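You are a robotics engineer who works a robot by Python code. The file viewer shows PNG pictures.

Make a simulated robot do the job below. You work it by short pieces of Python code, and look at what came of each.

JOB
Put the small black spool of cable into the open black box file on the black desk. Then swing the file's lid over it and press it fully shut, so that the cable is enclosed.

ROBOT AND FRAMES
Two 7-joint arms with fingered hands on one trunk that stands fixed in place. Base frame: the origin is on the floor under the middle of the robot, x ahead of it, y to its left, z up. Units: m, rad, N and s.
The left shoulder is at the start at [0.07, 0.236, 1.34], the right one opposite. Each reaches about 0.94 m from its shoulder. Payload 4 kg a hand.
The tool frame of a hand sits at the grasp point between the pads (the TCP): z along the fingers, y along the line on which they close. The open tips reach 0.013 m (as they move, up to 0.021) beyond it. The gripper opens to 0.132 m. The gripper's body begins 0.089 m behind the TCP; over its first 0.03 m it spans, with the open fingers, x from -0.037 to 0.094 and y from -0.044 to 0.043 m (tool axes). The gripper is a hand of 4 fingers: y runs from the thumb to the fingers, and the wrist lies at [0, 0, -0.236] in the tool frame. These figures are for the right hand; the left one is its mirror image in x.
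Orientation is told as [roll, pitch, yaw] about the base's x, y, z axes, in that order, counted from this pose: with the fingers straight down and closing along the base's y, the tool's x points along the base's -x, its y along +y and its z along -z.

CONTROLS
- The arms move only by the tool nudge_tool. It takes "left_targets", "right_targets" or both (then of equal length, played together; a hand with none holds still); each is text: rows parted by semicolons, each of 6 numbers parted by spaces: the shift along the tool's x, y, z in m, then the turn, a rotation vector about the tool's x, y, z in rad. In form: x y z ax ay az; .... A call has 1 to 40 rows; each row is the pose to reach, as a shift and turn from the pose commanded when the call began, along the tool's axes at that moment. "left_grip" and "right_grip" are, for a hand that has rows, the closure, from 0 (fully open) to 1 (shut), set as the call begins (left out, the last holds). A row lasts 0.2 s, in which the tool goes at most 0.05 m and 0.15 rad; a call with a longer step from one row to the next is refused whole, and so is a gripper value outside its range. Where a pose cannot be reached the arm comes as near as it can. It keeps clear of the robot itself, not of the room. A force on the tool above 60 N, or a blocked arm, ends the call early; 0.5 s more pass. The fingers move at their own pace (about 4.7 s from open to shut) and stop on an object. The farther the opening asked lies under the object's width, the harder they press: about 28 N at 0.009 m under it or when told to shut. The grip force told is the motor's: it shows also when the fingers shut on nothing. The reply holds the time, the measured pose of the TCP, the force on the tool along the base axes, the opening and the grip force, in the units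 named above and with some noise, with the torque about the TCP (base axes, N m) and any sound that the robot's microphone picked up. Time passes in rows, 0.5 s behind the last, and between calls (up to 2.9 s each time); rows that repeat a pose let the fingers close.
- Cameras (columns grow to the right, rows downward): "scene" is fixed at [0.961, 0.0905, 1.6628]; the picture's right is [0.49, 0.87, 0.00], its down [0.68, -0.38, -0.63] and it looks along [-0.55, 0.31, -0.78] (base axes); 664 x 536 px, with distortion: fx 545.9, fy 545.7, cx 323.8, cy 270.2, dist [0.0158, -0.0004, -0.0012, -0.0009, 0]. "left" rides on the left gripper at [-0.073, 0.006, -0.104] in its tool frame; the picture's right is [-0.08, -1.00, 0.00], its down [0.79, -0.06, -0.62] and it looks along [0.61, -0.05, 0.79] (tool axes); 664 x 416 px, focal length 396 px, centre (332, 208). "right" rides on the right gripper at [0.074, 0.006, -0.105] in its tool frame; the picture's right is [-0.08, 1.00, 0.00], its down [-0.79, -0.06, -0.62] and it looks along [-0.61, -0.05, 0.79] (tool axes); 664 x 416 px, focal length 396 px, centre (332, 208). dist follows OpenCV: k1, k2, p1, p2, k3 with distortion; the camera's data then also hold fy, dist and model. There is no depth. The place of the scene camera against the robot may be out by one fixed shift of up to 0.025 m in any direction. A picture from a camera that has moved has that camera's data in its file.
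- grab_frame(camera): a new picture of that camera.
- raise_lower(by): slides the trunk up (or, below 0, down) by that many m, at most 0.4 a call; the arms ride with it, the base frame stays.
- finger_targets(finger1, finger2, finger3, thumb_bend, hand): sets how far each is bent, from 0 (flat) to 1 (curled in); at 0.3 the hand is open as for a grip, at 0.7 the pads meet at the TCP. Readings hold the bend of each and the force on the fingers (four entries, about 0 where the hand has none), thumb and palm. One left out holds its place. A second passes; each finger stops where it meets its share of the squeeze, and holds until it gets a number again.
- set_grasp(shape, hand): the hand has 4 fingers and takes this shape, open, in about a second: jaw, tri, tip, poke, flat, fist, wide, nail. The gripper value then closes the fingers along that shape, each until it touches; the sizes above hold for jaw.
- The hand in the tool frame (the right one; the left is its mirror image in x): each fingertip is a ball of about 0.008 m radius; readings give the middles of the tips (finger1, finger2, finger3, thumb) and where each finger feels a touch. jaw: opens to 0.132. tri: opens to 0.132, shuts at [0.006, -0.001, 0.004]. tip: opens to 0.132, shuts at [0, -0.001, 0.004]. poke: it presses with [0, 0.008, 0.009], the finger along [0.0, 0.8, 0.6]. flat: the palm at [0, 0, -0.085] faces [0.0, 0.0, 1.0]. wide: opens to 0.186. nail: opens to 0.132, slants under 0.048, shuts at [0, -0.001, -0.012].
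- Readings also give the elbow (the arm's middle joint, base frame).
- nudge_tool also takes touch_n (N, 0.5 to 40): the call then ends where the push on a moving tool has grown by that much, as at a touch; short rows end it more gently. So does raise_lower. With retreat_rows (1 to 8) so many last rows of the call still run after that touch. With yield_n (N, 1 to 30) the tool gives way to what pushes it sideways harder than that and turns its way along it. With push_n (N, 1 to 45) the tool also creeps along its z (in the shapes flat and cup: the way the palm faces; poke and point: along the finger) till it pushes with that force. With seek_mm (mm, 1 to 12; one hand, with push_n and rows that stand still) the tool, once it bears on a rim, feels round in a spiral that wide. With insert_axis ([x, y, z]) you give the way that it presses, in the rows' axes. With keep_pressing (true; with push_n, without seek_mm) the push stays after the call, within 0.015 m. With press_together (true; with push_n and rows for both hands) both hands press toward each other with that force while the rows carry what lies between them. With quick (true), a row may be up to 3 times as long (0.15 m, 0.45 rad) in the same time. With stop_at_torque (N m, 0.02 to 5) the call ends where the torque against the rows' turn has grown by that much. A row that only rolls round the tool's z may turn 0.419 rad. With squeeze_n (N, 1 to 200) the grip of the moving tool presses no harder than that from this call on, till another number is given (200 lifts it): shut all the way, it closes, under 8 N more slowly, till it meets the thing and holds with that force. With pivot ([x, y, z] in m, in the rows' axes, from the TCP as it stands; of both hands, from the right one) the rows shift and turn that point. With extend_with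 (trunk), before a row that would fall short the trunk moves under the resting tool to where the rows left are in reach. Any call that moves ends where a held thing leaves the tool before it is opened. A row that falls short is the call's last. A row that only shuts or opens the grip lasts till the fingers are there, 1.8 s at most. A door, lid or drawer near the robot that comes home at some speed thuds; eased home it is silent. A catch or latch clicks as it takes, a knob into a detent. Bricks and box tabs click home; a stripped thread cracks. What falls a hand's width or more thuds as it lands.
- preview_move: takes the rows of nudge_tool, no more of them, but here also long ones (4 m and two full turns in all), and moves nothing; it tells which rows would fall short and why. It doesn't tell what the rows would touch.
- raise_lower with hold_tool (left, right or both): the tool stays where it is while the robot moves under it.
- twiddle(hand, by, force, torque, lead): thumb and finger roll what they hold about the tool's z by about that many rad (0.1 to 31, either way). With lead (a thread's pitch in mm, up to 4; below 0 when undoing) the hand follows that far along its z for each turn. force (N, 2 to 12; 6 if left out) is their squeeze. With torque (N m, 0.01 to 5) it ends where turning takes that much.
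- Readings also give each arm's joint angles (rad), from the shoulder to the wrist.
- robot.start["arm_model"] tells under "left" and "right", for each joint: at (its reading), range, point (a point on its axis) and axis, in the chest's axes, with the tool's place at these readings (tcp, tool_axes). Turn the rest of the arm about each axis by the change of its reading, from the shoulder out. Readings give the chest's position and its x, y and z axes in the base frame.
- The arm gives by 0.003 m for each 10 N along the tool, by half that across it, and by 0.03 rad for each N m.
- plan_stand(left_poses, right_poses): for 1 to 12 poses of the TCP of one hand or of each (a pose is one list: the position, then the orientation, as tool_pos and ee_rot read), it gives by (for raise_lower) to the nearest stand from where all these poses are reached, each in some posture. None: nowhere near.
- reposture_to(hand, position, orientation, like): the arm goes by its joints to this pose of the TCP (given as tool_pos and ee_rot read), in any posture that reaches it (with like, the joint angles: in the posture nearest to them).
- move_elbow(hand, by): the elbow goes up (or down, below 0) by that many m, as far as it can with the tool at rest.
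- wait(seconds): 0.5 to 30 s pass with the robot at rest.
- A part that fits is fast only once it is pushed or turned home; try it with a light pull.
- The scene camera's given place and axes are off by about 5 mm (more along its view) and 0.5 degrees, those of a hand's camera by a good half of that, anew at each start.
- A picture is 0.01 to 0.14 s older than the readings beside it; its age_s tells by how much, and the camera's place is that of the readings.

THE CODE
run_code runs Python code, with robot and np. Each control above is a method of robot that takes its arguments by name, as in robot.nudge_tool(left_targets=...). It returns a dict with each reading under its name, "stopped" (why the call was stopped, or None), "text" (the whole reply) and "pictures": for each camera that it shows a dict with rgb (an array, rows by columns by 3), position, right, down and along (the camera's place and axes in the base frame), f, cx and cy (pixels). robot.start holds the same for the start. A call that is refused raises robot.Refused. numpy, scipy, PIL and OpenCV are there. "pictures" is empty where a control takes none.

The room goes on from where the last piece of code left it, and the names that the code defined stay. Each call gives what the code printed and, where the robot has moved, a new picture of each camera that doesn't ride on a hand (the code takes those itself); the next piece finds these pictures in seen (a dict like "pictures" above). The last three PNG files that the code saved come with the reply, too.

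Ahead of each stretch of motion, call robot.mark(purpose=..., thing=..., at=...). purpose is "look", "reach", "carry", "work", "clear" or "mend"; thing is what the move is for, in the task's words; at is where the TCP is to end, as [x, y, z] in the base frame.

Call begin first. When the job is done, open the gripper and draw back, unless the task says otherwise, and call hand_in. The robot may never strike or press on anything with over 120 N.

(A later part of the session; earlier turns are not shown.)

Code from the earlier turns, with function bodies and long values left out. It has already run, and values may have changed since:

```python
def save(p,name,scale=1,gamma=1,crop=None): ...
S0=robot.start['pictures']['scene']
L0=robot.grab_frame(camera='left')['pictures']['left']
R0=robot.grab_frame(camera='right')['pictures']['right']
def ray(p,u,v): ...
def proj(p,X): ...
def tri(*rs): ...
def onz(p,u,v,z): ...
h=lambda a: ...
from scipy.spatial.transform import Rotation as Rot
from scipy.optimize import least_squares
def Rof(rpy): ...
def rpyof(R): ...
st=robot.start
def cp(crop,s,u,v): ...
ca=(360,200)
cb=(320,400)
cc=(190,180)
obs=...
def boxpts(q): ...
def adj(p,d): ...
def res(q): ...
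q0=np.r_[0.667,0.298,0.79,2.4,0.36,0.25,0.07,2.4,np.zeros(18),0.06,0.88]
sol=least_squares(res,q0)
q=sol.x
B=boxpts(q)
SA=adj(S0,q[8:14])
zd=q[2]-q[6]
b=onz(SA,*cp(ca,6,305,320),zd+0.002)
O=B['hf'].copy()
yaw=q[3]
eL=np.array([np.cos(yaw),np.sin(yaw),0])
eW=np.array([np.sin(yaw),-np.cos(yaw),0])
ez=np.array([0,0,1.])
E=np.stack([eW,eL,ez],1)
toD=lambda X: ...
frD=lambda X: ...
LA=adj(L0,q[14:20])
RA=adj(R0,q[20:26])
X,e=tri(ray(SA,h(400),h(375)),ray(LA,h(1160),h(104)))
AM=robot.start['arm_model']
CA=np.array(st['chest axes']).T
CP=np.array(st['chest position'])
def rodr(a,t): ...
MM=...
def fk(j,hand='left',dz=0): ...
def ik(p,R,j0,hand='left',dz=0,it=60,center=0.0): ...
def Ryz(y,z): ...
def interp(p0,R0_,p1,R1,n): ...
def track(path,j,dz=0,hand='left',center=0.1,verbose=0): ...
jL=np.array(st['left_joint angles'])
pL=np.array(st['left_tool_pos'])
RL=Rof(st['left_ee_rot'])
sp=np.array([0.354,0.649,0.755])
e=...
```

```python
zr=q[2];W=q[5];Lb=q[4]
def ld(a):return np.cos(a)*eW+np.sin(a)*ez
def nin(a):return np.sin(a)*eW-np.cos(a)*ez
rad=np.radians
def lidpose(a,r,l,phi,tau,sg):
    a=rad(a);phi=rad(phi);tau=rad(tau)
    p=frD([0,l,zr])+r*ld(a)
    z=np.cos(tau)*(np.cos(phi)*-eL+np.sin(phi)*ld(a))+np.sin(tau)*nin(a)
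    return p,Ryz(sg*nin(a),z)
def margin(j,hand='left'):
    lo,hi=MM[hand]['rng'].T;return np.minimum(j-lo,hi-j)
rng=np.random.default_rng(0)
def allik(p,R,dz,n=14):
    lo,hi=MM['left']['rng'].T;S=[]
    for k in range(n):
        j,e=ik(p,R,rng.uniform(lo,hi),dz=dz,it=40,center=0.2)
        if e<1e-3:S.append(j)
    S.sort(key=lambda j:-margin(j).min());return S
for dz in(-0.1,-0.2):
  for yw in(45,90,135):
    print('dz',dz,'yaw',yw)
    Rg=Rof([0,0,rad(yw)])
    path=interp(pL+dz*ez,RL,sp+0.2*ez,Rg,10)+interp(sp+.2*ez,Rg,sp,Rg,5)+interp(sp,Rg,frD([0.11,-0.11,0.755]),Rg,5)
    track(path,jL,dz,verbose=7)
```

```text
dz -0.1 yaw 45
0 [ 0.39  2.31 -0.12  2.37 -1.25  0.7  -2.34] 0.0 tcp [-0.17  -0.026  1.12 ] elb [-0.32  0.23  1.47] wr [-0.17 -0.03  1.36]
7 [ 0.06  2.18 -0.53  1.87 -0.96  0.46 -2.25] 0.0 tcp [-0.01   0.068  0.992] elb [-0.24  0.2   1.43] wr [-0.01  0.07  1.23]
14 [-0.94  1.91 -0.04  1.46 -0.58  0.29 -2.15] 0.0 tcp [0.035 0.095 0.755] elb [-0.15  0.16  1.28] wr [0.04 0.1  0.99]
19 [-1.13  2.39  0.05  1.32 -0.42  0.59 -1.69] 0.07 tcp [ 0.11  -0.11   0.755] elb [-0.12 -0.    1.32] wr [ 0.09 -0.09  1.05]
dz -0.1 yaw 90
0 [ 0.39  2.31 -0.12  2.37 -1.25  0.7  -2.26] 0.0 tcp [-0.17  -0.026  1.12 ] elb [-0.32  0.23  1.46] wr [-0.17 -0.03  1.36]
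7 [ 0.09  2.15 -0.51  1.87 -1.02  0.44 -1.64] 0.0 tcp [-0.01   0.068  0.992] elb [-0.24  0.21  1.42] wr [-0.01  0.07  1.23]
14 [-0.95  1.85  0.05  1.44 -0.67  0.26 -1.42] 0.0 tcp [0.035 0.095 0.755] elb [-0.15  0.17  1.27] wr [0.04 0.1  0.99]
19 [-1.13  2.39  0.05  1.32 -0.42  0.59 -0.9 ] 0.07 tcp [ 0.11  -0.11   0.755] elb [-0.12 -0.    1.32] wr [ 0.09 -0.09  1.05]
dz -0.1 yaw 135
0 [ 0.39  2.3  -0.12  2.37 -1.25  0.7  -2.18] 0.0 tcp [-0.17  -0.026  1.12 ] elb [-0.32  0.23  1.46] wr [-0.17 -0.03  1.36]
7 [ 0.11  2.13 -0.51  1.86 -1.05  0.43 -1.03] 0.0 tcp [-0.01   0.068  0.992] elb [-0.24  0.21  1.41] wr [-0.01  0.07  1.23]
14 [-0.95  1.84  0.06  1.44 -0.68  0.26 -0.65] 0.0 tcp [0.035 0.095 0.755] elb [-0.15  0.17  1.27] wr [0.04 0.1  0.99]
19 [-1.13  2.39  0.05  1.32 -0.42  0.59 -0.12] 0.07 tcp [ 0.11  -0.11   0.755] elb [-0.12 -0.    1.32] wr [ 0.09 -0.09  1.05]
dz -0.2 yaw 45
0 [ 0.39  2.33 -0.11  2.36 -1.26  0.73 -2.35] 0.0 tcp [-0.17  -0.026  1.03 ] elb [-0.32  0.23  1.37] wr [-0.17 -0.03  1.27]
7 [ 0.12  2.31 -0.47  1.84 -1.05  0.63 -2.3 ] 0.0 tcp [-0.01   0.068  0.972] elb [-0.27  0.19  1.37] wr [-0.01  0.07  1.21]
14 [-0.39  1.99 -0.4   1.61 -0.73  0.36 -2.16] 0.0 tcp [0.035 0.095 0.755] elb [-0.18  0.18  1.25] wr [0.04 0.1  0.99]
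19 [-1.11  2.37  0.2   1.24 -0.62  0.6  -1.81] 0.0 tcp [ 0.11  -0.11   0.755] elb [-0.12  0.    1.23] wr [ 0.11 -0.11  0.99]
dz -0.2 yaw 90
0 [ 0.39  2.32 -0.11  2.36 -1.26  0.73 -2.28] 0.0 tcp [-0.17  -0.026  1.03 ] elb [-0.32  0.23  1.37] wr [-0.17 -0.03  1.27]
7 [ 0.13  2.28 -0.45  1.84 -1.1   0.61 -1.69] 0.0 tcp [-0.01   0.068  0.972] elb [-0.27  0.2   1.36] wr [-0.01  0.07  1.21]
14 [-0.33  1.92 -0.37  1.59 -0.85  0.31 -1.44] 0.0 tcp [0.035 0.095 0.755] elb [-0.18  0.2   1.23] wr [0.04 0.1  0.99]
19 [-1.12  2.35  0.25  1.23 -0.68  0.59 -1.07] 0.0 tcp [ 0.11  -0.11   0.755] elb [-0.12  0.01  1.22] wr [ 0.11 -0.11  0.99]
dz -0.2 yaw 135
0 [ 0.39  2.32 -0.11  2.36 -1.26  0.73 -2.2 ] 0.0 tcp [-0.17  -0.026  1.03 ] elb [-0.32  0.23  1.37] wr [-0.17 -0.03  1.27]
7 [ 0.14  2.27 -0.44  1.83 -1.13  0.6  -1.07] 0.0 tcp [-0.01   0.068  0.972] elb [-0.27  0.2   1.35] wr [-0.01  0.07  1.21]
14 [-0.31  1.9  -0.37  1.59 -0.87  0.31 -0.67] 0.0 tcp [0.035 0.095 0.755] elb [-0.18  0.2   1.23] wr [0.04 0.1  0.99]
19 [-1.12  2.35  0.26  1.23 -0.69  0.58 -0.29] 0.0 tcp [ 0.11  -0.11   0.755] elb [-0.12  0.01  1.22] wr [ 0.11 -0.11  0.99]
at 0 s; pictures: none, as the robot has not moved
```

```python
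for dz in(-0.15,):
  for sg in(1,-1):
    print('dz',dz,'sg',sg)
    for a,phi,tau in[(149,-30,-20),(149,0,-20),(90,-30,0),(90,0,0),(45,0,15),(6,0,25),(6,30,25),(6,45,25)]:
        p,R=lidpose(a,0.2,-0.025,phi,tau,sg);S=allik(p,R,dz,8)
        print(a,phi,tau,len(S),*[ (np.round(j,2),np.round(toD(fk(j,dz=dz)[2][3]),2)) for j in S[:1]])
```

```text
dz -0.15 sg 1
149 -30 -20 2 (array([ 1.38,  2.44, -2.03,  2.35, -0.27,  0.38,  1.46]), array([-0.46,  0.35,  1.22]))
149 0 -20 3 (array([2.76, 1.21, 1.89, 1.89, 1.25, 0.81, 1.85]), array([-0.19,  0.21,  1.28]))
90 -30 0 2 (array([ 2.38,  2.02, -1.97,  1.61, -1.4 ,  0.61,  2.17]), array([-0.28,  0.29,  1.09]))
90 0 0 6 (array([-0.73,  0.98,  0.92,  1.48, -1.04,  1.06,  2.1 ]), array([-0.31,  0.29,  1.05]))
45 0 15 1 (array([ 0.93,  1.34, -2.06,  0.67,  1.45,  0.78, -1.6 ]), array([-0.17,  0.19,  1.12]))
6 0 25 0
6 30 25 5 (array([ 1.03,  0.52,  1.71,  0.87,  1.1 , -1.63,  0.15]), array([-0.15, -0.03,  1.04]))
6 45 25 7 (array([-0.37,  0.95,  0.38,  1.34, -0.35,  0.19, -2.33]), array([-0.28,  0.24,  1.  ]))
dz -0.15 sg -1
149 -30 -20 6 (array([-0.91,  0.39,  1.23,  2.32, -1.27,  0.27, -1.83]), array([-0.51,  0.29,  0.99]))
149 0 -20 4 (array([ 0.6 ,  1.97, -1.82,  1.95,  0.61,  0.96, -1.53]), array([-0.27,  0.29,  1.27]))
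90 -30 0 3 (array([-1.05,  1.15,  1.28,  1.65, -1.2 ,  0.71, -0.9 ]), array([-0.29,  0.31,  1.12]))
90 0 0 4 (array([ 1.69,  1.95, -2.27,  1.56,  0.5 ,  1.16, -0.1 ]), array([-0.3 ,  0.31,  1.16]))
45 0 15 3 (array([-0.49,  1.3 ,  0.35,  1.11, -0.46,  1.07,  0.07]), array([-0.23,  0.25,  1.1 ]))
6 0 25 0
6 30 25 5 (array([-0.22,  1.31, -0.28,  1.12,  0.08,  0.6 ,  1.17]), array([-0.22,  0.24,  1.09]))
6 45 25 6 (array([ 0.71,  1.49, -1.66,  1.31,  0.6 ,  0.11,  1.61]), array([-0.19,  0.22,  1.14]))
at 0 s; pictures: none, as the robot has not moved
```

```python
from scipy.interpolate import PchipInterpolator, CubicSpline
from scipy.spatial.transform import Slerp, RotationSpline
cmd=[pL.copy(),RL.copy()]
def rows(path,base=None):
    p0,R0_=base or cmd
    return '; '.join(' '.join('%.5f'%v for v in np.r_[R0_.T@(p-p0),Rot.from_matrix(R0_.T@R).as_rotvec()]) for p,R in path)
def retime(dense,v=0.035,w=0.11,ramp=3,start=None):
    D=[tuple(start or cmd)]+list(dense)
    c=[0]
    for (p0,Ra),(p1,Rb) in zip(D[:-1],D[1:]):
        c.append(c[-1]+max(np.linalg.norm(p1-p0)/v,Rot.from_matrix(Rb@Ra.T).magnitude()/w,1e-6))
    c=np.array(c);T=c[-1];n=1
    while True:
        k=np.arange(n);s=np.minimum(1,np.minimum(k+1,n-k)/(ramp+0.0))
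        if s.sum()>=T:break
        n+=1
    u=np.minimum(np.cumsum(s)*T/s.sum(),T)
    P=np.array([d[0] for d in D]);sl=Slerp(c,Rot.from_matrix([d[1] for d in D]))
    return [(np.array([np.interp(x,c,P[:,i]) for i in range(3)]),sl(x).as_matrix()) for x in u]
def show(r):
    print('t',r['time'],'stopped',r['stopped']);print('pos',r['left_tool_pos'],toD(r['left_tool_pos']),'rot',r['left_ee_rot'],'cmd',cmd[0],rpyof(cmd[1]))
    for l in r['text'].split('\n'):
        if not l.startswith(('right_','time','left_tool_pos','left_ee_rot','chest axes','left_shape')) or l.startswith(('right_tool_pos','right_force')):print('  ',l)
def go(path,**kw):
    global last
    r=robot.nudge_tool(left_targets=rows(path),**kw);last=r
    if r['stopped']: cmd[:]=[np.array(r['left_tool_pos']),Rof(r['left_ee_rot'])]
    else: cmd[:]=[path[-1][0].copy(),path[-1][1].copy()]
    show(r);return r
def pv(path): print(robot.preview_move(left_targets=rows(path))['text'])
tl=rad(15);Rg=Ryz(eL,np.sin(tl)*eW-np.cos(tl)*ez);sp=np.array([0.354,0.649,0.762])
for dz in(-0.15,-0.19):
    print('dz',dz)
    pre=sp-0.11*Rg[:,2]
    j=track(interp(pL,RL,pre-dz*ez,Rg,10),jL,0,verbose=20)[-1][0]
    pl=frD([0.12,-0.12,0.765])
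    j=track(interp(pre,Rg,sp,Rg,4)+interp(sp,Rg,sp+.11*ez,Rg,4)+interp(sp+.11*ez,Rg,pl+.11*ez,Rg,6)+interp(pl+.11*ez,Rg,pl,Rg,4),j,dz,verbose=3)[-1][0]
    p1,R1=lidpose(149,0.205,0.06,-15,-15,-1)
    up=frD([0.05,-0.05,0.92])
    j=track(interp(pl,Rg,up,Rg,4)+interp(up,Rg,p1,R1,12),j,dz,verbose=4)[-1][0]
    path=[lidpose(a,0.205,-0.025,np.interp(a,[6,90,149],[35,5,-15]),np.interp(a,[6,90,149],[22,8,-15]),-1) for a in np.linspace(149,6,25)]
    j=track(path,j,dz,verbose=4)[-1][0]
p1=retime(interp(pL,RL,pre+0.18*ez,Rg,30));print(len(p1));pv(p1)
```

```text
dz -0.15
0 [ 0.42  2.29 -0.13  2.41 -1.25  0.67 -2.32] 0.0 tcp [-0.173 -0.026  1.217] elb [-0.32  0.24  1.56] wr [-0.18 -0.02  1.45]
9 [ 0.35  2.04 -0.89  2.   -0.81 -0.01 -2.13] 0.0 tcp [0.007 0.095 1.018] elb [-0.25  0.25  1.48] wr [-0.05  0.1   1.25]
0 [ 0.3   1.99 -0.89  1.95 -0.77 -0.04 -2.14] 0.0 tcp [0.014 0.095 0.842] elb [-0.24  0.25  1.31] wr [-0.05  0.1   1.07]
3 [ 0.16  1.79 -0.85  1.77 -0.7  -0.12 -2.23] 0.0 tcp [0.035 0.095 0.762] elb [-0.21  0.24  1.25] wr [-0.03  0.1   0.99]
6 [ 0.17  1.99 -0.78  1.88 -0.74  0.01 -2.14] 0.0 tcp [0.035 0.095 0.844] elb [-0.23  0.23  1.31] wr [-0.03  0.1   1.07]
9 [-0.13  1.93 -0.3   1.81 -0.95  0.02 -2.06] 0.0 tcp [0.063 0.023 0.873] elb [-0.19  0.21  1.3 ] wr [0.   0.02 1.1 ]
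12 [-0.74  2.16  0.21  1.61 -0.85  0.15 -1.87] 0.0 tcp [ 0.106 -0.084  0.874] elb [-0.15  0.1   1.32] wr [ 0.04 -0.08  1.1 ]
15 [-0.99  2.28  0.26  1.48 -0.69  0.18 -1.77] 0.0 tcp [ 0.12 -0.12  0.82] elb [-0.13  0.04  1.29] wr [ 0.06 -0.12  1.05]
17 [-1.13  2.35  0.21  1.42 -0.52  0.17 -1.69] 0.0 tcp [ 0.12  -0.12   0.765] elb [-0.12  0.01  1.27] wr [ 0.06 -0.12  0.99]
0 [-0.95  2.28  0.16  1.57 -0.61  0.13 -1.73] 0.0 tcp [ 0.103 -0.103  0.804] elb [-0.13  0.04  1.3 ] wr [ 0.04 -0.1   1.03]
4 [-0.13  2.04 -0.21  1.93 -0.91  0.14 -1.85] 0.0 tcp [ 0.031 -0.041  0.918] elb [-0.2   0.19  1.34] wr [-0.02 -0.02  1.15]
8 [ 0.58  2.12 -1.08  2.07 -0.5   0.39 -1.82] 0.0 tcp [-0.044 -0.004  0.911] elb [-0.29  0.28  1.33] wr [-0.07  0.11  1.12]
12 [ 0.82  2.24 -1.7   2.07 -0.    0.71 -1.77] 0.0 tcp [-0.119  0.033  0.904] elb [-0.35  0.31  1.32] wr [-0.13  0.22  1.05]
15 [ 0.98  2.24 -2.16  1.99  0.41  0.95 -1.62] 0.0 tcp [-0.176  0.06   0.899] elb [-0.38  0.33  1.28] wr [-0.19  0.28  0.98]
0 [ 0.89  2.14 -2.05  2.16  0.43  0.71 -1.62] 0.0 tcp [-0.176 -0.025  0.899] elb [-0.34  0.32  1.28] wr [-0.19  0.2   0.98]
4 [ 0.96  2.06 -1.98  1.95  0.65  0.96 -0.91] 0.0 tcp [-0.118 -0.025  0.961] elb [-0.32  0.32  1.26] wr [-0.12  0.21  1.  ]
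8 [ 1.33  1.94 -2.2   1.7   0.9   1.   -0.17] 0.0 tcp [-0.04  -0.025  0.995] elb [-0.3   0.31  1.2 ] wr [-0.05  0.21  0.99]
12 [ 1.91  1.93 -2.54  1.51  0.76  0.96  0.28] 0.0 tcp [ 0.044 -0.025  0.994] elb [-0.29  0.3   1.13] wr [-0.    0.2   0.97]
16 [ 2.55  2.16 -2.54  1.37 -0.28  0.9   0.06] 0.0 tcp [ 0.121 -0.025  0.959] elb [-0.3   0.27  1.03] wr [0.03 0.19 0.94]
20 [ 2.89  2.26 -2.55  1.17 -0.72  0.62  0.11] 0.0 tcp [ 0.178 -0.025  0.896] elb [-0.28  0.22  0.98] wr [0.05 0.18 0.91]
24 [ 2.95  2.31 -2.55  1.18 -0.8   0.27  0.43] 0.0198 tcp [ 0.204 -0.025  0.815] elb [-0.28  0.21  0.97] wr [0.05 0.16 0.9 ]
dz -0.19
0 [ 0.42  2.3  -0.13  2.4  -1.25  0.68 -2.32] 0.0 tcp [-0.173 -0.026  1.221] elb [-0.32  0.24  1.56] wr [-0.18 -0.02  1.46]
9 [ 0.39  2.11 -0.84  2.02 -0.87  0.06 -2.12] 0.0 tcp [0.007 0.095 1.058] elb [-0.27  0.25  1.49] wr [-0.05  0.1   1.29]
0 [ 0.35  2.06 -0.85  1.98 -0.83  0.02 -2.13] 0.0 tcp [0.014 0.095 0.842] elb [-0.25  0.25  1.29] wr [-0.05  0.1   1.07]
3 [ 0.19  1.88 -0.83  1.83 -0.74 -0.07 -2.19] 0.0 tcp [0.035 0.095 0.762] elb [-0.22  0.24  1.24] wr [-0.03  0.1   0.99]
6 [ 0.21  2.07 -0.76  1.91 -0.78  0.08 -2.13] 0.0 tcp [0.035 0.095 0.844] elb [-0.24  0.23  1.3 ] wr [-0.03  0.1   1.07]
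9 [-0.07  2.03 -0.33  1.83 -0.94  0.11 -2.03] 0.0 tcp [0.063 0.023 0.873] elb [-0.21  0.2   1.29] wr [0.   0.02 1.1 ]
12 [-0.63  2.2   0.15  1.63 -0.89  0.21 -1.87] 0.0 tcp [ 0.106 -0.084  0.874] elb [-0.16  0.1   1.3 ] wr [ 0.04 -0.08  1.1 ]
15 [-0.88  2.27  0.25  1.51 -0.77  0.21 -1.8 ] 0.0 tcp [ 0.12 -0.12  0.82] elb [-0.14  0.05  1.27] wr [ 0.06 -0.12  1.05]
17 [-1.03  2.29  0.25  1.47 -0.65  0.17 -1.76] 0.0 tcp [ 0.12  -0.12   0.765] elb [-0.13  0.03  1.25] wr [ 0.06 -0.12  0.99]
0 [-0.84  2.23  0.19  1.6  -0.74  0.15 -1.78] 0.0 tcp [ 0.103 -0.103  0.804] elb [-0.14  0.07  1.27] wr [ 0.04 -0.1   1.03]
4 [-0.04  2.07 -0.19  1.93 -1.    0.21 -1.85] 0.0 tcp [ 0.031 -0.041  0.918] elb [-0.21  0.2   1.31] wr [-0.02 -0.02  1.15]
8 [ 0.7   2.15 -1.03  2.08 -0.65  0.45 -1.82] 0.0 tcp [-0.044 -0.004  0.911] elb [-0.31  0.29  1.29] wr [-0.07  0.11  1.12]
12 [ 1.02  2.34 -1.63  2.11 -0.27  0.75 -1.79] 0.0 tcp [-0.119  0.033  0.904] elb [-0.4   0.33  1.26] wr [-0.13  0.22  1.05]
15 [ 1.13  2.42 -2.03  2.07  0.05  0.99 -1.7 ] 0.0 tcp [-0.176  0.06   0.899] elb [-0.44  0.34  1.24] wr [-0.19  0.28  0.98]
0 [ 1.11  2.32 -1.99  2.23  0.1   0.74 -1.64] 0.0 tcp [-0.176 -0.025  0.899] elb [-0.41  0.34  1.23] wr [-0.19  0.2   0.98]
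4 [ 1.2   2.22 -1.93  2.02  0.28  1.01 -0.99] 0.0 tcp [-0.118 -0.025  0.961] elb [-0.37  0.34  1.21] wr [-0.12  0.21  1.  ]
8 [ 1.54  2.11 -2.08  1.81  0.41  1.05 -0.35] 0.0 tcp [-0.04  -0.025  0.995] elb [-0.35  0.34  1.14] wr [-0.05  0.21  0.99]
12 [ 1.88  2.03 -2.3   1.61  0.43  0.98  0.15] 0.0 tcp [ 0.044 -0.025  0.994] elb [-0.32  0.32  1.09] wr [-0.    0.2   0.97]
16 [ 2.26  2.02 -2.52  1.45  0.21  0.86  0.43] 0.0 tcp [ 0.121 -0.025  0.959] elb [-0.29  0.3   1.04] wr [0.03 0.19 0.94]
20 [ 2.71  2.17 -2.55  1.31 -0.48  0.63  0.36] 0.0 tcp [ 0.178 -0.025  0.896] elb [-0.28  0.25  0.98] wr [0.05 0.18 0.91]
24 [ 2.95  2.25 -2.55  1.2  -0.81  0.27  0.5 ] 0.0069 tcp [ 0.204 -0.025  0.815] elb [-0.27  0.22  0.95] wr [0.06 0.16 0.89]
11
every row is in reach
left fingertips at the last pose, as now bent (base frame): [[0.296, 0.695, 1.05], [0.28, 0.679, 1.044], [0.265, 0.664, 1.038], [0.387, 0.574, 1.045]]
at 0 s; pictures: scene
```

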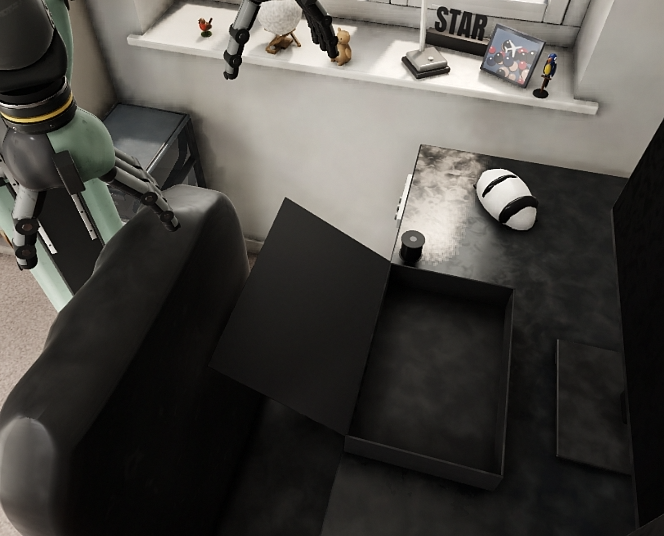

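```python
robot.mark(purpose='reach',thing='small black spool of cable',at=[float(x) for x in sp])
r=go(p1,left_grip=0.3)
L1=robot.grab_frame(camera='left')['pictures']['left'];save(L1,'l.png',2,0.6)
```

```text
t 3.5 stopped None
pos [0.3322, 0.627, 1.0487] [0.0043 0.0952 1.0487] rot [-0.003, -0.261, 0.793] cmd [0.334  0.6287 1.0483] [-0.     -0.2618  0.7926]
   left_force: [0.2, 0.0, -0.4]
   left_torque: [0.0, 0.01, 0.02]
   left_grip_width: 0.0915
   left_grip_force: 0.0
   left_bend: [0.42, 0.42, 0.42, 0.43]
   left_finger forces: [0.0, 0.1, 0.0, 0.1, 0.0, 0.1]
   left_fingertips: [[-0.0235, 0.0541, 0.0064], [-0.0004, 0.0537, 0.0067], [0.0231, 0.0535, 0.0062], [-0.0001, -0.0552, 0.0029]]
   left_joint angles: [0.531, 2.063, -0.913, 2.037, -0.948, 0.016, -2.142]
   left_elbow: [0.0129, 0.5551, 1.4735]
   right_tool_pos: [0.4801, 0.0716, 1.2163]
   right_force: [-0.5, -0.3, -0.3]
   left joints allow a turn about the tool's z of: [0.873, -5.236]
   trunk travel left (down, up): [-0.819, 0.121]
   chest position: [0.0026, 0.0039, 1.3406]
at 3 s; pictures: scene, l.png
```

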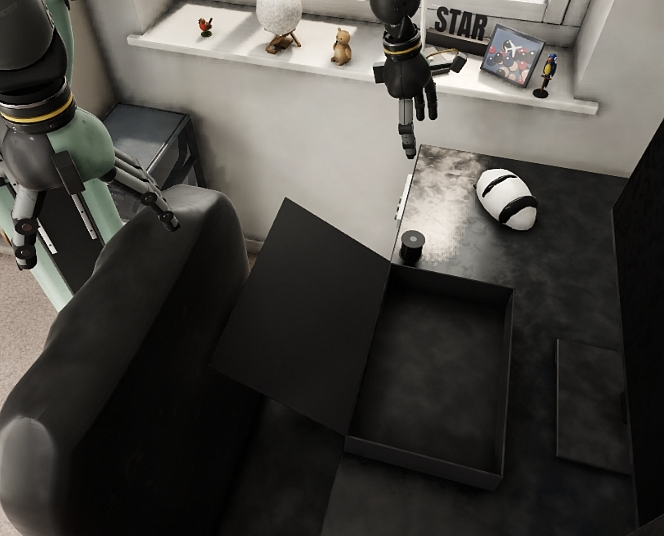

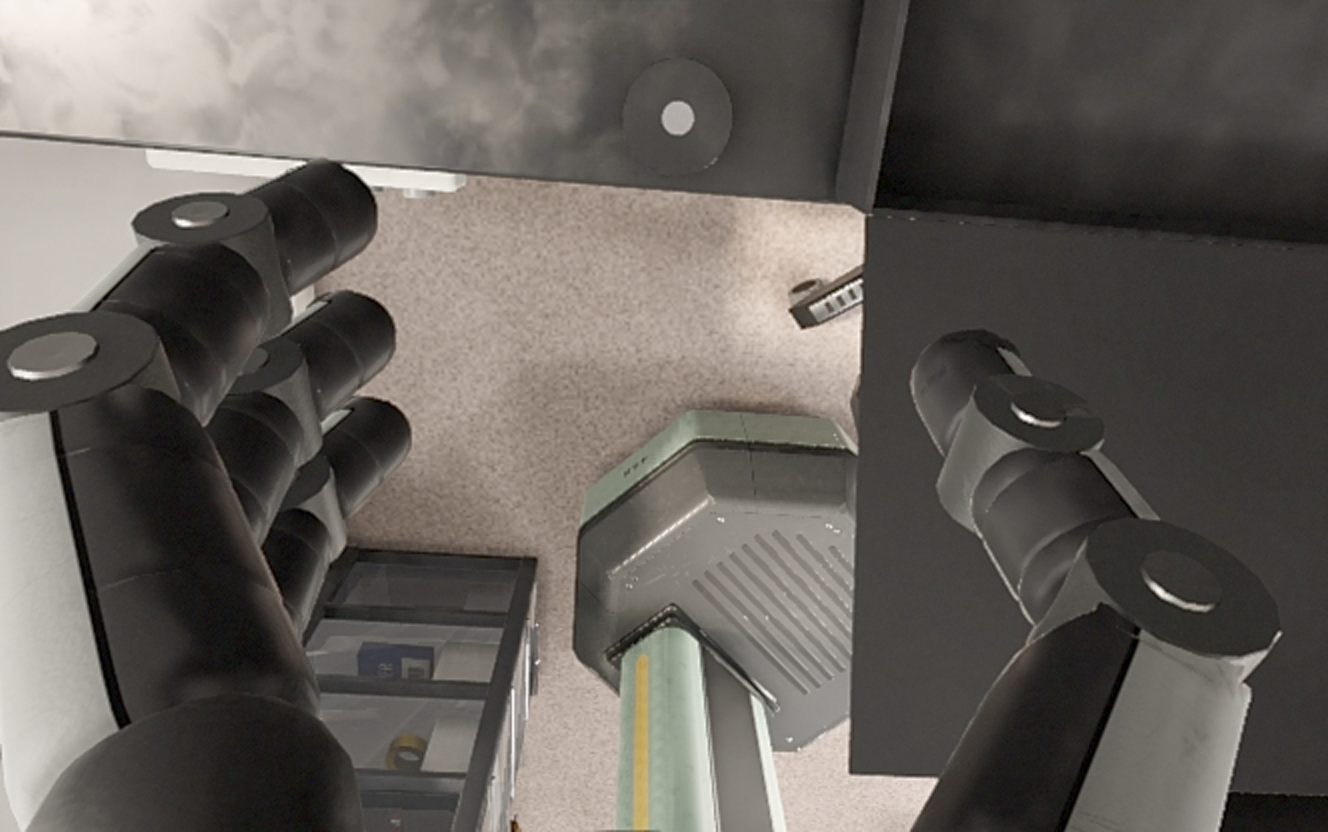

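```python
X,e=tri(ray(SA,*cp(ca,6,319,234)),ray(L1,h(678),h(118)));print('spool top',X,toD(X),e)
X2,e=tri(ray(SA,*obs['hf']),ray(L1,h(867),h(212)));print('hf',X2,toD(X2),e)
X2,e=tri(ray(SA,*obs['lf']),ray(L1,h(851),h(772)));print('lf',X2,toD(X2),e)
assert np.linalg.norm(X-[0.354,0.649,0.775])<0.02
r=robot.raise_lower(by=-0.18,hold_tool='right');print(r['text'])
cmd[0]=cmd[0]+[0,0,-0.18]
print(cmd[0])
L2=robot.grab_frame(camera='left')['pictures']['left'];save(L2,'l.png',2,0.6)
```

```text
spool top [0.36   0.6408 0.7856] [0.0337 0.0851 0.7856] [np.float64(0.0015821266118658704), np.float64(0.001582126611865982)]
hf [0.4006 0.5547 0.7988] [ 0.0008 -0.0043  0.7988] [np.float64(0.002075171571049368), np.float64(0.0020751715710494215)]
lf [0.2474 0.4028 0.9239] [-0.215  -0.0018  0.9239] [np.float64(0.0020780395886351574), np.float64(0.002078039588635058)]
time: 6.2
left_tool_pos: [0.3319, 0.6271, 0.9001]
left_ee_rot: [-0.003, -0.259, 0.793]
left_force: [0.6, 0.5, -0.7]
left_torque: [0.0, 0.02, -0.02]
left_grip_width: 0.0915
left_grip_force: 0.1
left_shape: jaw
left_bend: [0.42, 0.42, 0.42, 0.43]
left_finger forces: [0.0, 0.0, 0.0, 0.0, 0.0, 0.1]
left_fingertips: [[-0.0235, 0.0541, 0.0064], [-0.0004, 0.0537, 0.0067], [0.0231, 0.0535, 0.0062], [-0.0001, -0.0552, 0.0029]]
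left_joint angles: [0.536, 2.059, -0.913, 2.035, -0.955, 0.016, -2.143]
left_elbow: [0.0156, 0.5546, 1.3206]
right_tool_pos: [0.48, 0.0718, 1.2167]
right_ee_rot: [-0.001, 0.001, 0.001]
right_force: [0.4, 0.0, -1.0]
right_torque: [0.01, 0.01, 0.02]
right_grip_width: 0.1321
right_grip_force: 0.1
right_shape: jaw
right_bend: [0.3, 0.3, 0.3, 0.3]
right_finger forces: [0.1, 0.0, 0.0, 0.0, 0.0, 0.1]
right_fingertips: [[0.0233, 0.0743, 0.005], [0.0, 0.0738, 0.0048], [-0.0229, 0.074, 0.0052], [-0.0004, -0.0746, 0.0043]]
right_joint angles: [2.587, -0.208, -2.084, 1.152, -1.471, 1.185, 1.134]
right_elbow: [0.2601, -0.135, 1.4673]
right hand out of reach, approached as far as the arm can: row 1
trunk travel left (down, up): [-0.668, 0.272]
chest position: [0.0031, 0.0035, 1.1894]
chest axes: [[1.0, 0.0, -0.0022], [0.0, 1.0, -0.0028], [0.0022, 0.0028, 1.0]]
[0.334  0.6287 0.8683]
at 6 s; pictures: scene, l.png
```

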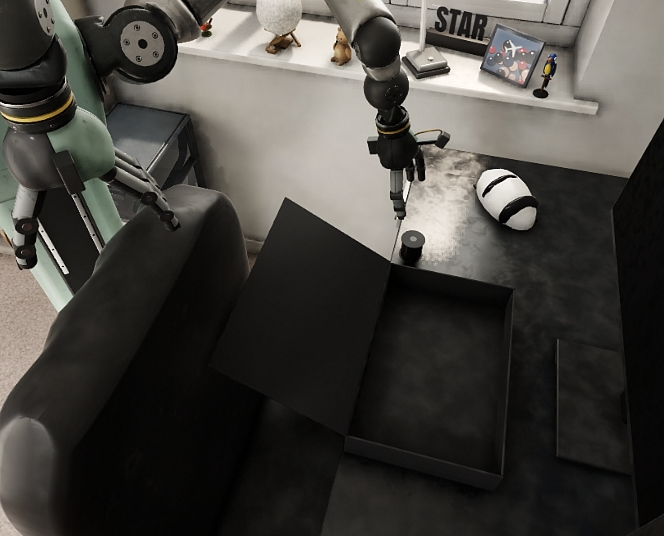

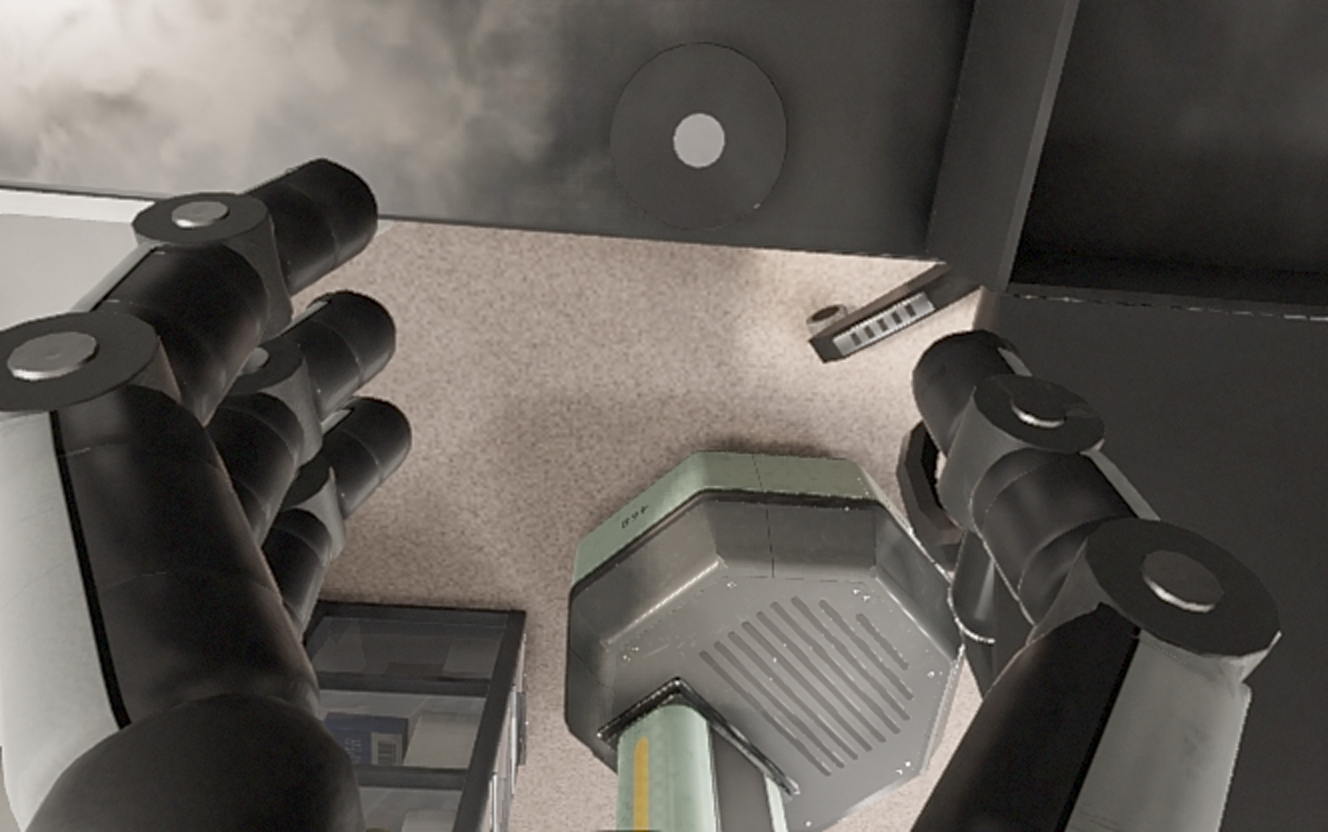

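```python
DZ=-0.151
cmd[0]=np.array([0.332,0.627,0.8998])
def adjL(p,d):
    Rc=np.stack([p['right'],p['down'],p['along']],1)
    return adj(p,np.r_[Rc@d[:3],Rc@d[3:6]])
def dline(p,A,Bq,uv):
    a,b=proj(p,np.array([A,Bq]));t=(b-a)/np.linalg.norm(b-a);v=np.array(uv)-a;return t[0]*v[1]-t[1]*v[0]
extra=[]
def res2(q):
    Bx=boxpts(q);S=adj(S0,q[8:14]);Lc=adjL(L0,q[14:20]);La=adjL(L1,q[14:20]);Lb_=adjL(L2,q[14:20]);Rc=adj(R0,q[20:26]);r=[]
    for k,v in obs.items(): r+=list((proj(S,Bx[k])[0]-v)/0.7)
    r+=list(proj(Lc,Bx['lf'])[0]-(h(638),h(87)))
    r+=list((proj(Rc,Bx['hn'])[0]-(h(990),h(229)))/2)
    D=np.array([q[26],q[27],q[2]-q[6]])
    r+=list(proj(S,D)[0]-(h(842),h(289)));r+=list(proj(Lc,D)[0]-(h(37),h(210)))
    r+=list((proj(La,Bx['hf'])[0]-(h(866),h(210)))/1.5)+list(proj(La,Bx['lf'])[0]-(h(851),h(772)))
    r+=list((proj(Lb_,Bx['hf'])[0]-(h(999),h(292)))/2)
    hfb=Bx['hf']-q[6]*ez
    r+=list((proj(La,hfb)[0]-(h(836),h(195)))/2)+list((proj(Lb_,hfb)[0]-(h(927),h(251)))/2)
    T=q[28:31];rs=q[31]
    r+=list((proj(S,T)[0]-cp(ca,6,319,234))/.5)+list(proj(La,T)[0]-(h(678),h(118)))+list(proj(Lb_,T)[0]-(h(699),h(140)))
    for c,pts in((La,[(623,116),(733,120),(680,57),(676,175)]),(Lb_,[(611,138),(787,136),(700,42),(697,229)])):
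        for u,v in pts:r.append((np.linalg.norm(onz(c,h(u),h(v),T[2])-T)-rs)/0.0005)
    r+=list((proj(S,[T[0],T[1],D[2]+0.002])[0]-cp(ca,6,305,320))/1)
    for hnd,i,uv in(('left',3,(230.3,74.5)),('right',3,(27.5,262)),('right',2,(171.5,226.5)),('left',0,(331.5,54))):
        P=np.array(st[hnd+'_tool_pos'])+Rof(st[hnd+'_ee_rot'])@np.array(st[hnd+'_fingertips'][i])
        r+=list((proj(S,P)[0]-uv)/2.5)
    for f in extra:r+=list(f(q,Bx))
    r+=list(q[8:11]/0.012)+list(q[11:14]/0.008)+list(q[14:17]/.003)+list(q[17:20]/.006)+list(q[20:23]/.003)+list(q[23:26]/.006)
    return r
sol=least_squares(res2,np.r_[q,0.357,0.644,0.78,0.025]);q2=sol.x;print(q2,sol.cost);print(np.round(res2(q2),1))
print(np.sqrt(np.diag(np.linalg.inv(sol.jac.T@sol.jac))))
B2=boxpts(q2);print({k:toD(v) for k,v in B2.items()});print(toD(q2[28:31]))
```

```text
[ 0.666   0.2872  0.7971  2.3581  0.3787  0.2501  0.065   2.6091 -0.0056
 -0.0026 -0.011  -0.0023  0.0027 -0.0048 -0.0027  0.0007 -0.0051 -0.0006
 -0.0012 -0.0018  0.0002 -0.001  -0.0003 -0.0024 -0.     -0.0012  0.0555
  0.8895  0.3572  0.6425  0.7823  0.0254] 9.745036053451933
[-0.1  0.4 -0.6  0.6 -0.3 -0.5  0.2 -0.9 -1.2 -0.5  1.6 -0.5  0.4  0.3
  0.3  1.   0.  -0.1 -0.3 -0.  -0.1  0.3 -0.1  0.1  0.1  0.8  0.1  0.7
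 -0.1 -0.3 -0.1 -0.3 -0.2 -1.  -0.1  0.   0.1 -0.3 -0.  -0.   0.1 -0.
  0.   0.3 -0.3 -0.1  0.2 -0.2 -0.4  0.4  0.5 -0.5 -0.3  0.1 -0.4 -0.4
  0.9 -0.6 -0.5 -0.2 -0.9 -0.3  0.3 -0.6 -0.9  0.2 -1.7 -0.1 -0.2 -0.3
  0.1 -0.3 -0.1 -0.4 -0.  -0.2]
[0.0025 0.0021 0.003  0.004  0.0016 0.0012 0.0021 0.0082 0.0044 0.0029
 0.0036 0.0036 0.0043 0.0038 0.0016 0.0019 0.0022 0.0024 0.0027 0.0035
 0.0027 0.0027 0.0029 0.005  0.0049 0.0056 0.003  0.0033 0.0016 0.0014
 0.0035 0.0003]
{'hn': array([-0.0034, -0.3811,  0.7971]), 'fn': array([ 0.2467, -0.3824,  0.7971]), 'fnb': array([ 0.2467, -0.3824,  0.732 ]), 'hnb': array([-0.0034, -0.3811,  0.732 ]), 'hf': array([-0.0014, -0.0024,  0.7971]), 'ff': array([ 0.2487, -0.0037,  0.7971]), 'ln': array([-0.2189, -0.38  ,  0.924 ]), 'lf': array([-0.2169, -0.0012,  0.924 ])}
[0.0329 0.0882 0.7823]
at 6 s; pictures: none, as the robot has not moved
```

```python
q=q2;B=B2;O=B['hf'].copy();O[2]=0;yaw=q[3]
eL=np.array([np.cos(yaw),np.sin(yaw),0]);eW=np.array([np.sin(yaw),-np.cos(yaw),0]);E=np.stack([eW,eL,ez],1)
zr=q[2];W=q[5];Lb=q[4];zd=q[2]-q[6];SA=adj(S0,q[8:14])
sp=np.array([q[28],q[29],0.757])-0.007*Rg[:,2]
path=retime(interp(cmd[0],cmd[1],sp,Rg,20),v=0.025)
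robot.mark(purpose='reach',thing='small black spool of cable',at=[float(x) for x in sp])
r=go(path)
L3=robot.grab_frame(camera='left')['pictures']['left'];save(L3,'l.png',2,0.6)
print((proj(adjL(L3,q[14:20]),q[28:31])+.5)*2)
```

```text
t 8.3 stopped None
pos [0.358, 0.6414, 0.7631] [0.0336 0.0895 0.7631] rot [-0.003, -0.259, 0.793] cmd [0.356  0.6412 0.7638] [ 0.     -0.2618  0.7926]
   left_force: [-0.3, -1.2, -0.3]
   left_torque: [0.02, 0.0, 0.0]
   left_grip_width: 0.0915
   left_grip_force: 0.1
   left_bend: [0.42, 0.42, 0.42, 0.43]
   left_finger forces: [0.0, 0.0, 0.1, 0.0, 0.0, 0.0]
   left_fingertips: [[-0.0235, 0.0541, 0.0064], [-0.0004, 0.0537, 0.0067], [0.0231, 0.0535, 0.0062], [-0.0001, -0.0552, 0.0029]]
   left_joint angles: [0.405, 1.768, -1.019, 1.808, -0.777, -0.162, -2.243]
   left_elbow: [0.0672, 0.5817, 1.2343]
   right_tool_pos: [0.4799, 0.0716, 1.2163]
   right_force: [0.9, -0.3, -0.2]
   left joints allow a turn about the tool's z of: [0.698, -5.236]
   trunk travel left (down, up): [-0.668, 0.272]
   chest position: [0.0032, 0.0034, 1.1894]
[[683.5083 404.3162]]
at 8 s; pictures: scene, l.png
```

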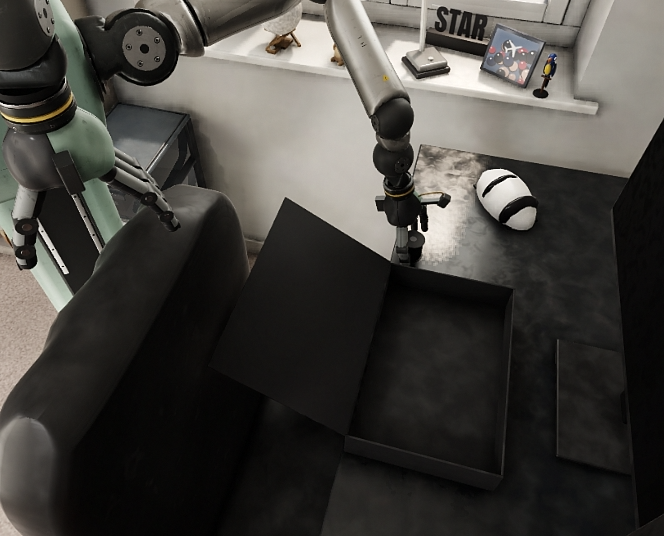

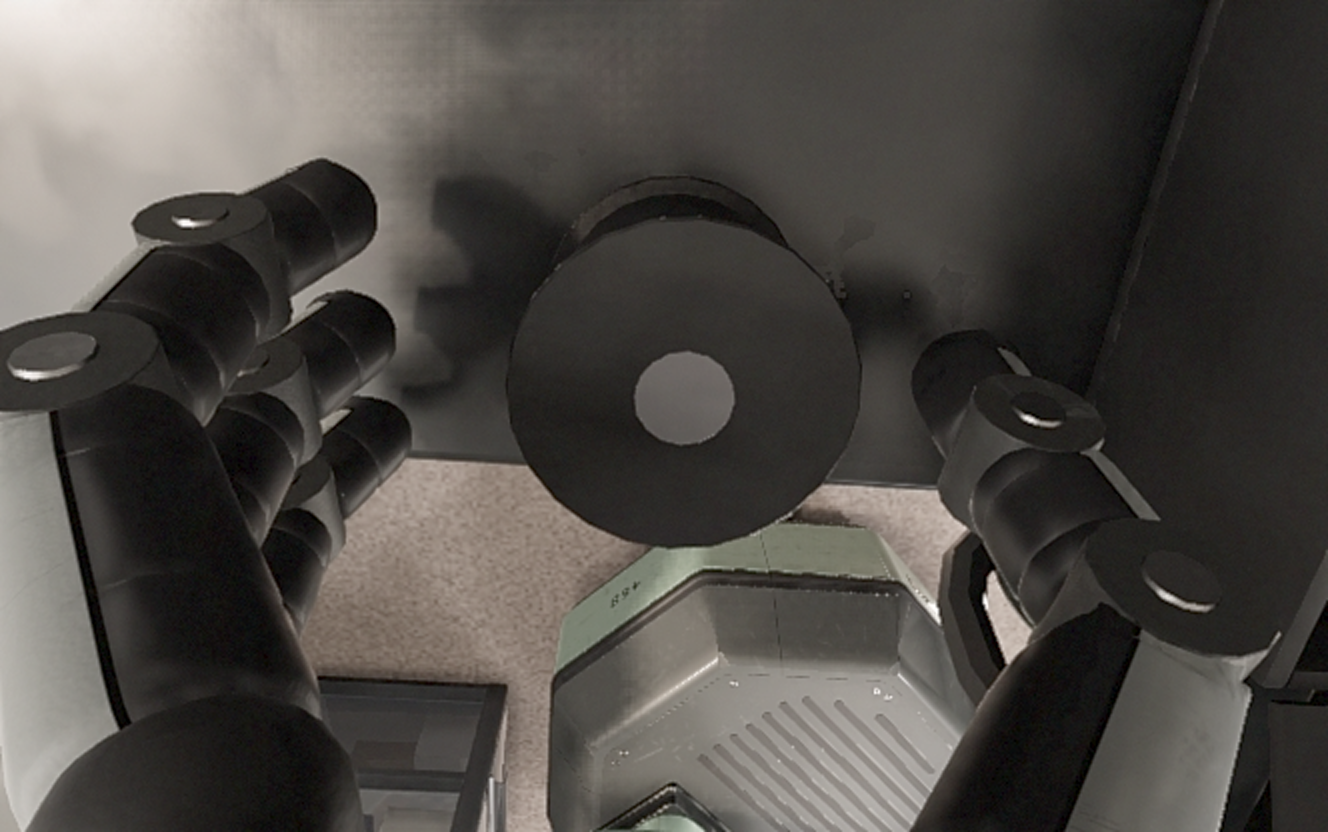

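```python
r=go([tuple(cmd)]*2,left_grip=1.0,squeeze_n=12)
L4=robot.grab_frame(camera='left')['pictures']['left'];save(L4,'l.png',2,0.6)
def spline(pts,Rs=None,n=60):
    pts=np.array(pts);t=np.r_[0,np.cumsum(np.linalg.norm(np.diff(pts,axis=0),axis=1)+1e-4)]
    f=PchipInterpolator(t,pts@E);u=np.linspace(0,t[-1],n+1)[1:]
    if Rs is None:return [(E@f(x),cmd[1]) for x in u]
    sl=Slerp(t,Rot.from_matrix(Rs));return [(E@f(x),sl(x).as_matrix()) for x in u]
s=toD(cmd[0])
carry=retime(spline([cmd[0],frD([s[0]+0.003,s[1]-0.008,0.83]),frD([0.06,0.03,0.868]),frD([0.088,-0.04,0.868]),frD([0.108,-0.092,0.83]),frD([0.11,-0.10,0.782])]),v=0.03)
print(len(carry));pv(carry+[(frD([0.11,-0.10,0.76]),Rg)])
```

```text
t 12.0 stopped None
pos [0.357, 0.6411, 0.7629] [0.0326 0.09   0.7629] rot [-0.003, -0.259, 0.793] cmd [0.356  0.6412 0.7638] [ 0.     -0.2618  0.7926]
   left_force: [-0.8, -0.9, 0.0]
   left_mean force: [0.06, 0.03, 0.03]
   left_torque: [0.02, 0.04, 0.0]
   left_grip_width: 0.0397
   left_grip_force: 11.9
   left_bend: [0.62, 0.58, 0.66, 0.54]
   left_finger forces: [5.3, 3.7, 3.0, 0.0, 11.4, 0.0]
   left_fingertips: [[-0.0226, 0.0215, 0.0041], [0.0002, 0.0281, 0.0048], [0.0235, 0.0147, 0.0053], [0.0002, -0.0369, 0.0025]]
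   left_touch: [[-0.0192, 0.017, 0.005], [-0.0018, 0.0219, 0.0051], [0.0178, 0.0117, 0.0065], [-0.001, -0.0286, 0.0043]]
   left_joint angles: [0.405, 1.766, -1.019, 1.806, -0.775, -0.164, -2.243]
   left_elbow: [0.0672, 0.5817, 1.2343]
   right_tool_pos: [0.48, 0.0717, 1.2162]
   right_force: [0.6, 0.2, 1.1]
   left joints allow a turn about the tool's z of: [0.698, -5.236]
   trunk travel left (down, up): [-0.668, 0.272]
   chest position: [0.0032, 0.0034, 1.1894]
14
every row is in reach
left fingertips at the last pose, as now bent (base frame): [[0.548, 0.594, 0.76], [0.527, 0.583, 0.754], [0.521, 0.558, 0.748], [0.572, 0.537, 0.756]]
at 12 s; pictures: scene, l.png
```

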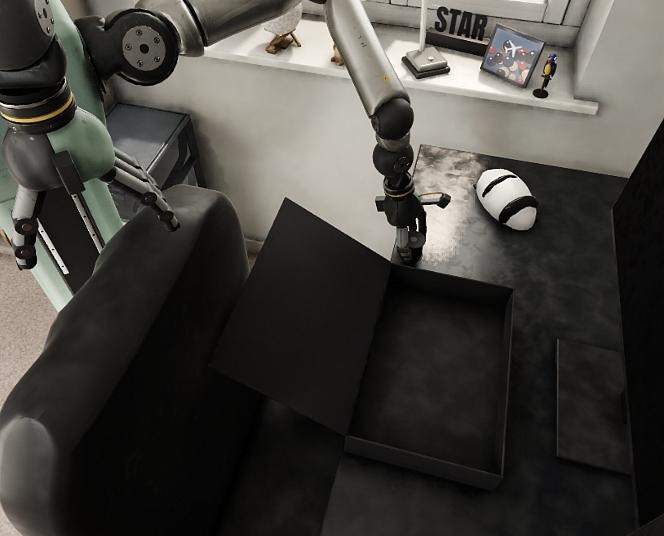

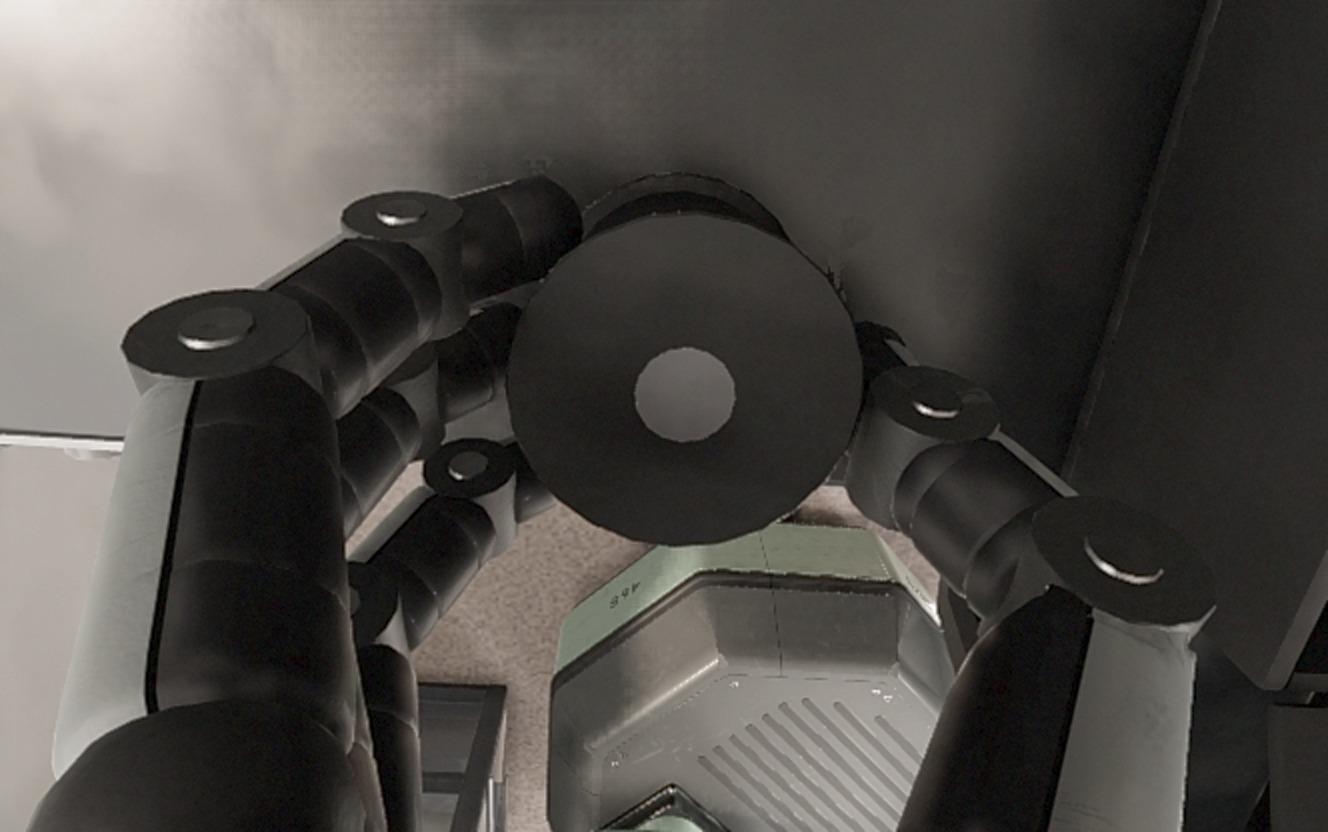

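```python
pl=frD([0.11,-0.10,0.766])
robot.mark(purpose='carry',thing='small black spool of cable',at=[float(x) for x in pl])
r=go(carry)
assert not r['stopped'] and r['left_grip_width']>0.03
L5=robot.grab_frame(camera='left')['pictures']['left']
r=go([(frD([0.11,-0.10,z]),Rg) for z in (0.777,0.773,0.770,0.768,0.7665,0.765,0.7635,0.762)],touch_n=2.5)
L6=robot.grab_frame(camera='left')['pictures']['left'];save(L6,'l.png',2,0.6)
```

```text
t 15.4 stopped None
pos [0.546, 0.5624, 0.7831] [ 0.1103 -0.0995  0.7831] rot [-0.001, -0.265, 0.793] cmd [0.5462 0.5618 0.782 ] [ 0.     -0.2618  0.7926]
   left_force: [0.4, -0.4, -1.2]
   left_torque: [0.0, 0.0, 0.02]
   left_grip_width: 0.0397
   left_grip_force: 11.8
   left_bend: [0.62, 0.58, 0.66, 0.54]
   left_finger forces: [5.8, 3.5, 2.9, 0.1, 11.5, 0.1]
   left_fingertips: [[-0.0226, 0.0215, 0.0041], [0.0002, 0.0281, 0.0048], [0.0235, 0.0147, 0.0053], [0.0002, -0.0369, 0.0025]]
   left_touch: [[-0.0202, 0.0168, 0.0037], [-0.0008, 0.0224, 0.0045], [0.018, 0.012, 0.0061], [-0.0013, -0.0291, 0.004]]
   left_joint angles: [1.1, 1.203, -1.229, 1.405, -1.279, -0.361, -2.227]
   left_elbow: [0.21, 0.5497, 1.1309]
   right_tool_pos: [0.48, 0.0732, 1.2181]
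   right_force: [0.2, -0.2, 0.3]
   left joints allow a turn about the tool's z of: [0.698, -5.236]
   trunk travel left (down, up): [-0.668, 0.272]
   chest position: [0.004, 0.0031, 1.1895]
t 17.4 stopped stopped in row 7 (left hand): the force on the tool changed by as much as was asked; the commanded pose now lies on the row's line, as far along as the tool got
pos [0.5464, 0.562, 0.7673] [ 0.1103 -0.1     0.7673] rot [-0.001, -0.265, 0.793] cmd [0.5464 0.562  0.7673] [-0.001 -0.265  0.793]
   left_force: [0.1, 0.2, 0.8]
   left_torque: [0.0, 0.03, -0.01]
   left_grip_width: 0.0397
   left_grip_force: 12.1
   left_bend: [0.62, 0.58, 0.66, 0.54]
   left_finger forces: [6.4, 3.7, 3.4, 0.0, 11.6, 0.0]
   left_fingertips: [[-0.0226, 0.0215, 0.0041], [0.0002, 0.0281, 0.0048], [0.0235, 0.0147, 0.0053], [0.0002, -0.0369, 0.0025]]
   left_touch: [[-0.019, 0.0173, 0.0041], [-0.0008, 0.0217, 0.0049], [0.0176, 0.0126, 0.0079], [-0.0003, -0.0283, 0.0041]]
   left_joint angles: [1.072, 1.194, -1.237, 1.389, -1.237, -0.363, -2.239]
   left_elbow: [0.2132, 0.5471, 1.1266]
   right_tool_pos: [0.4801, 0.0733, 1.2179]
   right_force: [0.3, 0.2, 0.4]
   left joints allow a turn about the tool's z of: [0.698, -5.411]
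   trunk travel left (down, up): [-0.669, 0.271]
   chest position: [0.0039, 0.003, 1.1895]
   stopped in row 7 (left hand): the force on the tool changed by as much as was asked; the commanded pose now lies on the row's line, as far along as the tool got
at 17 s; pictures: scene, l.png
```

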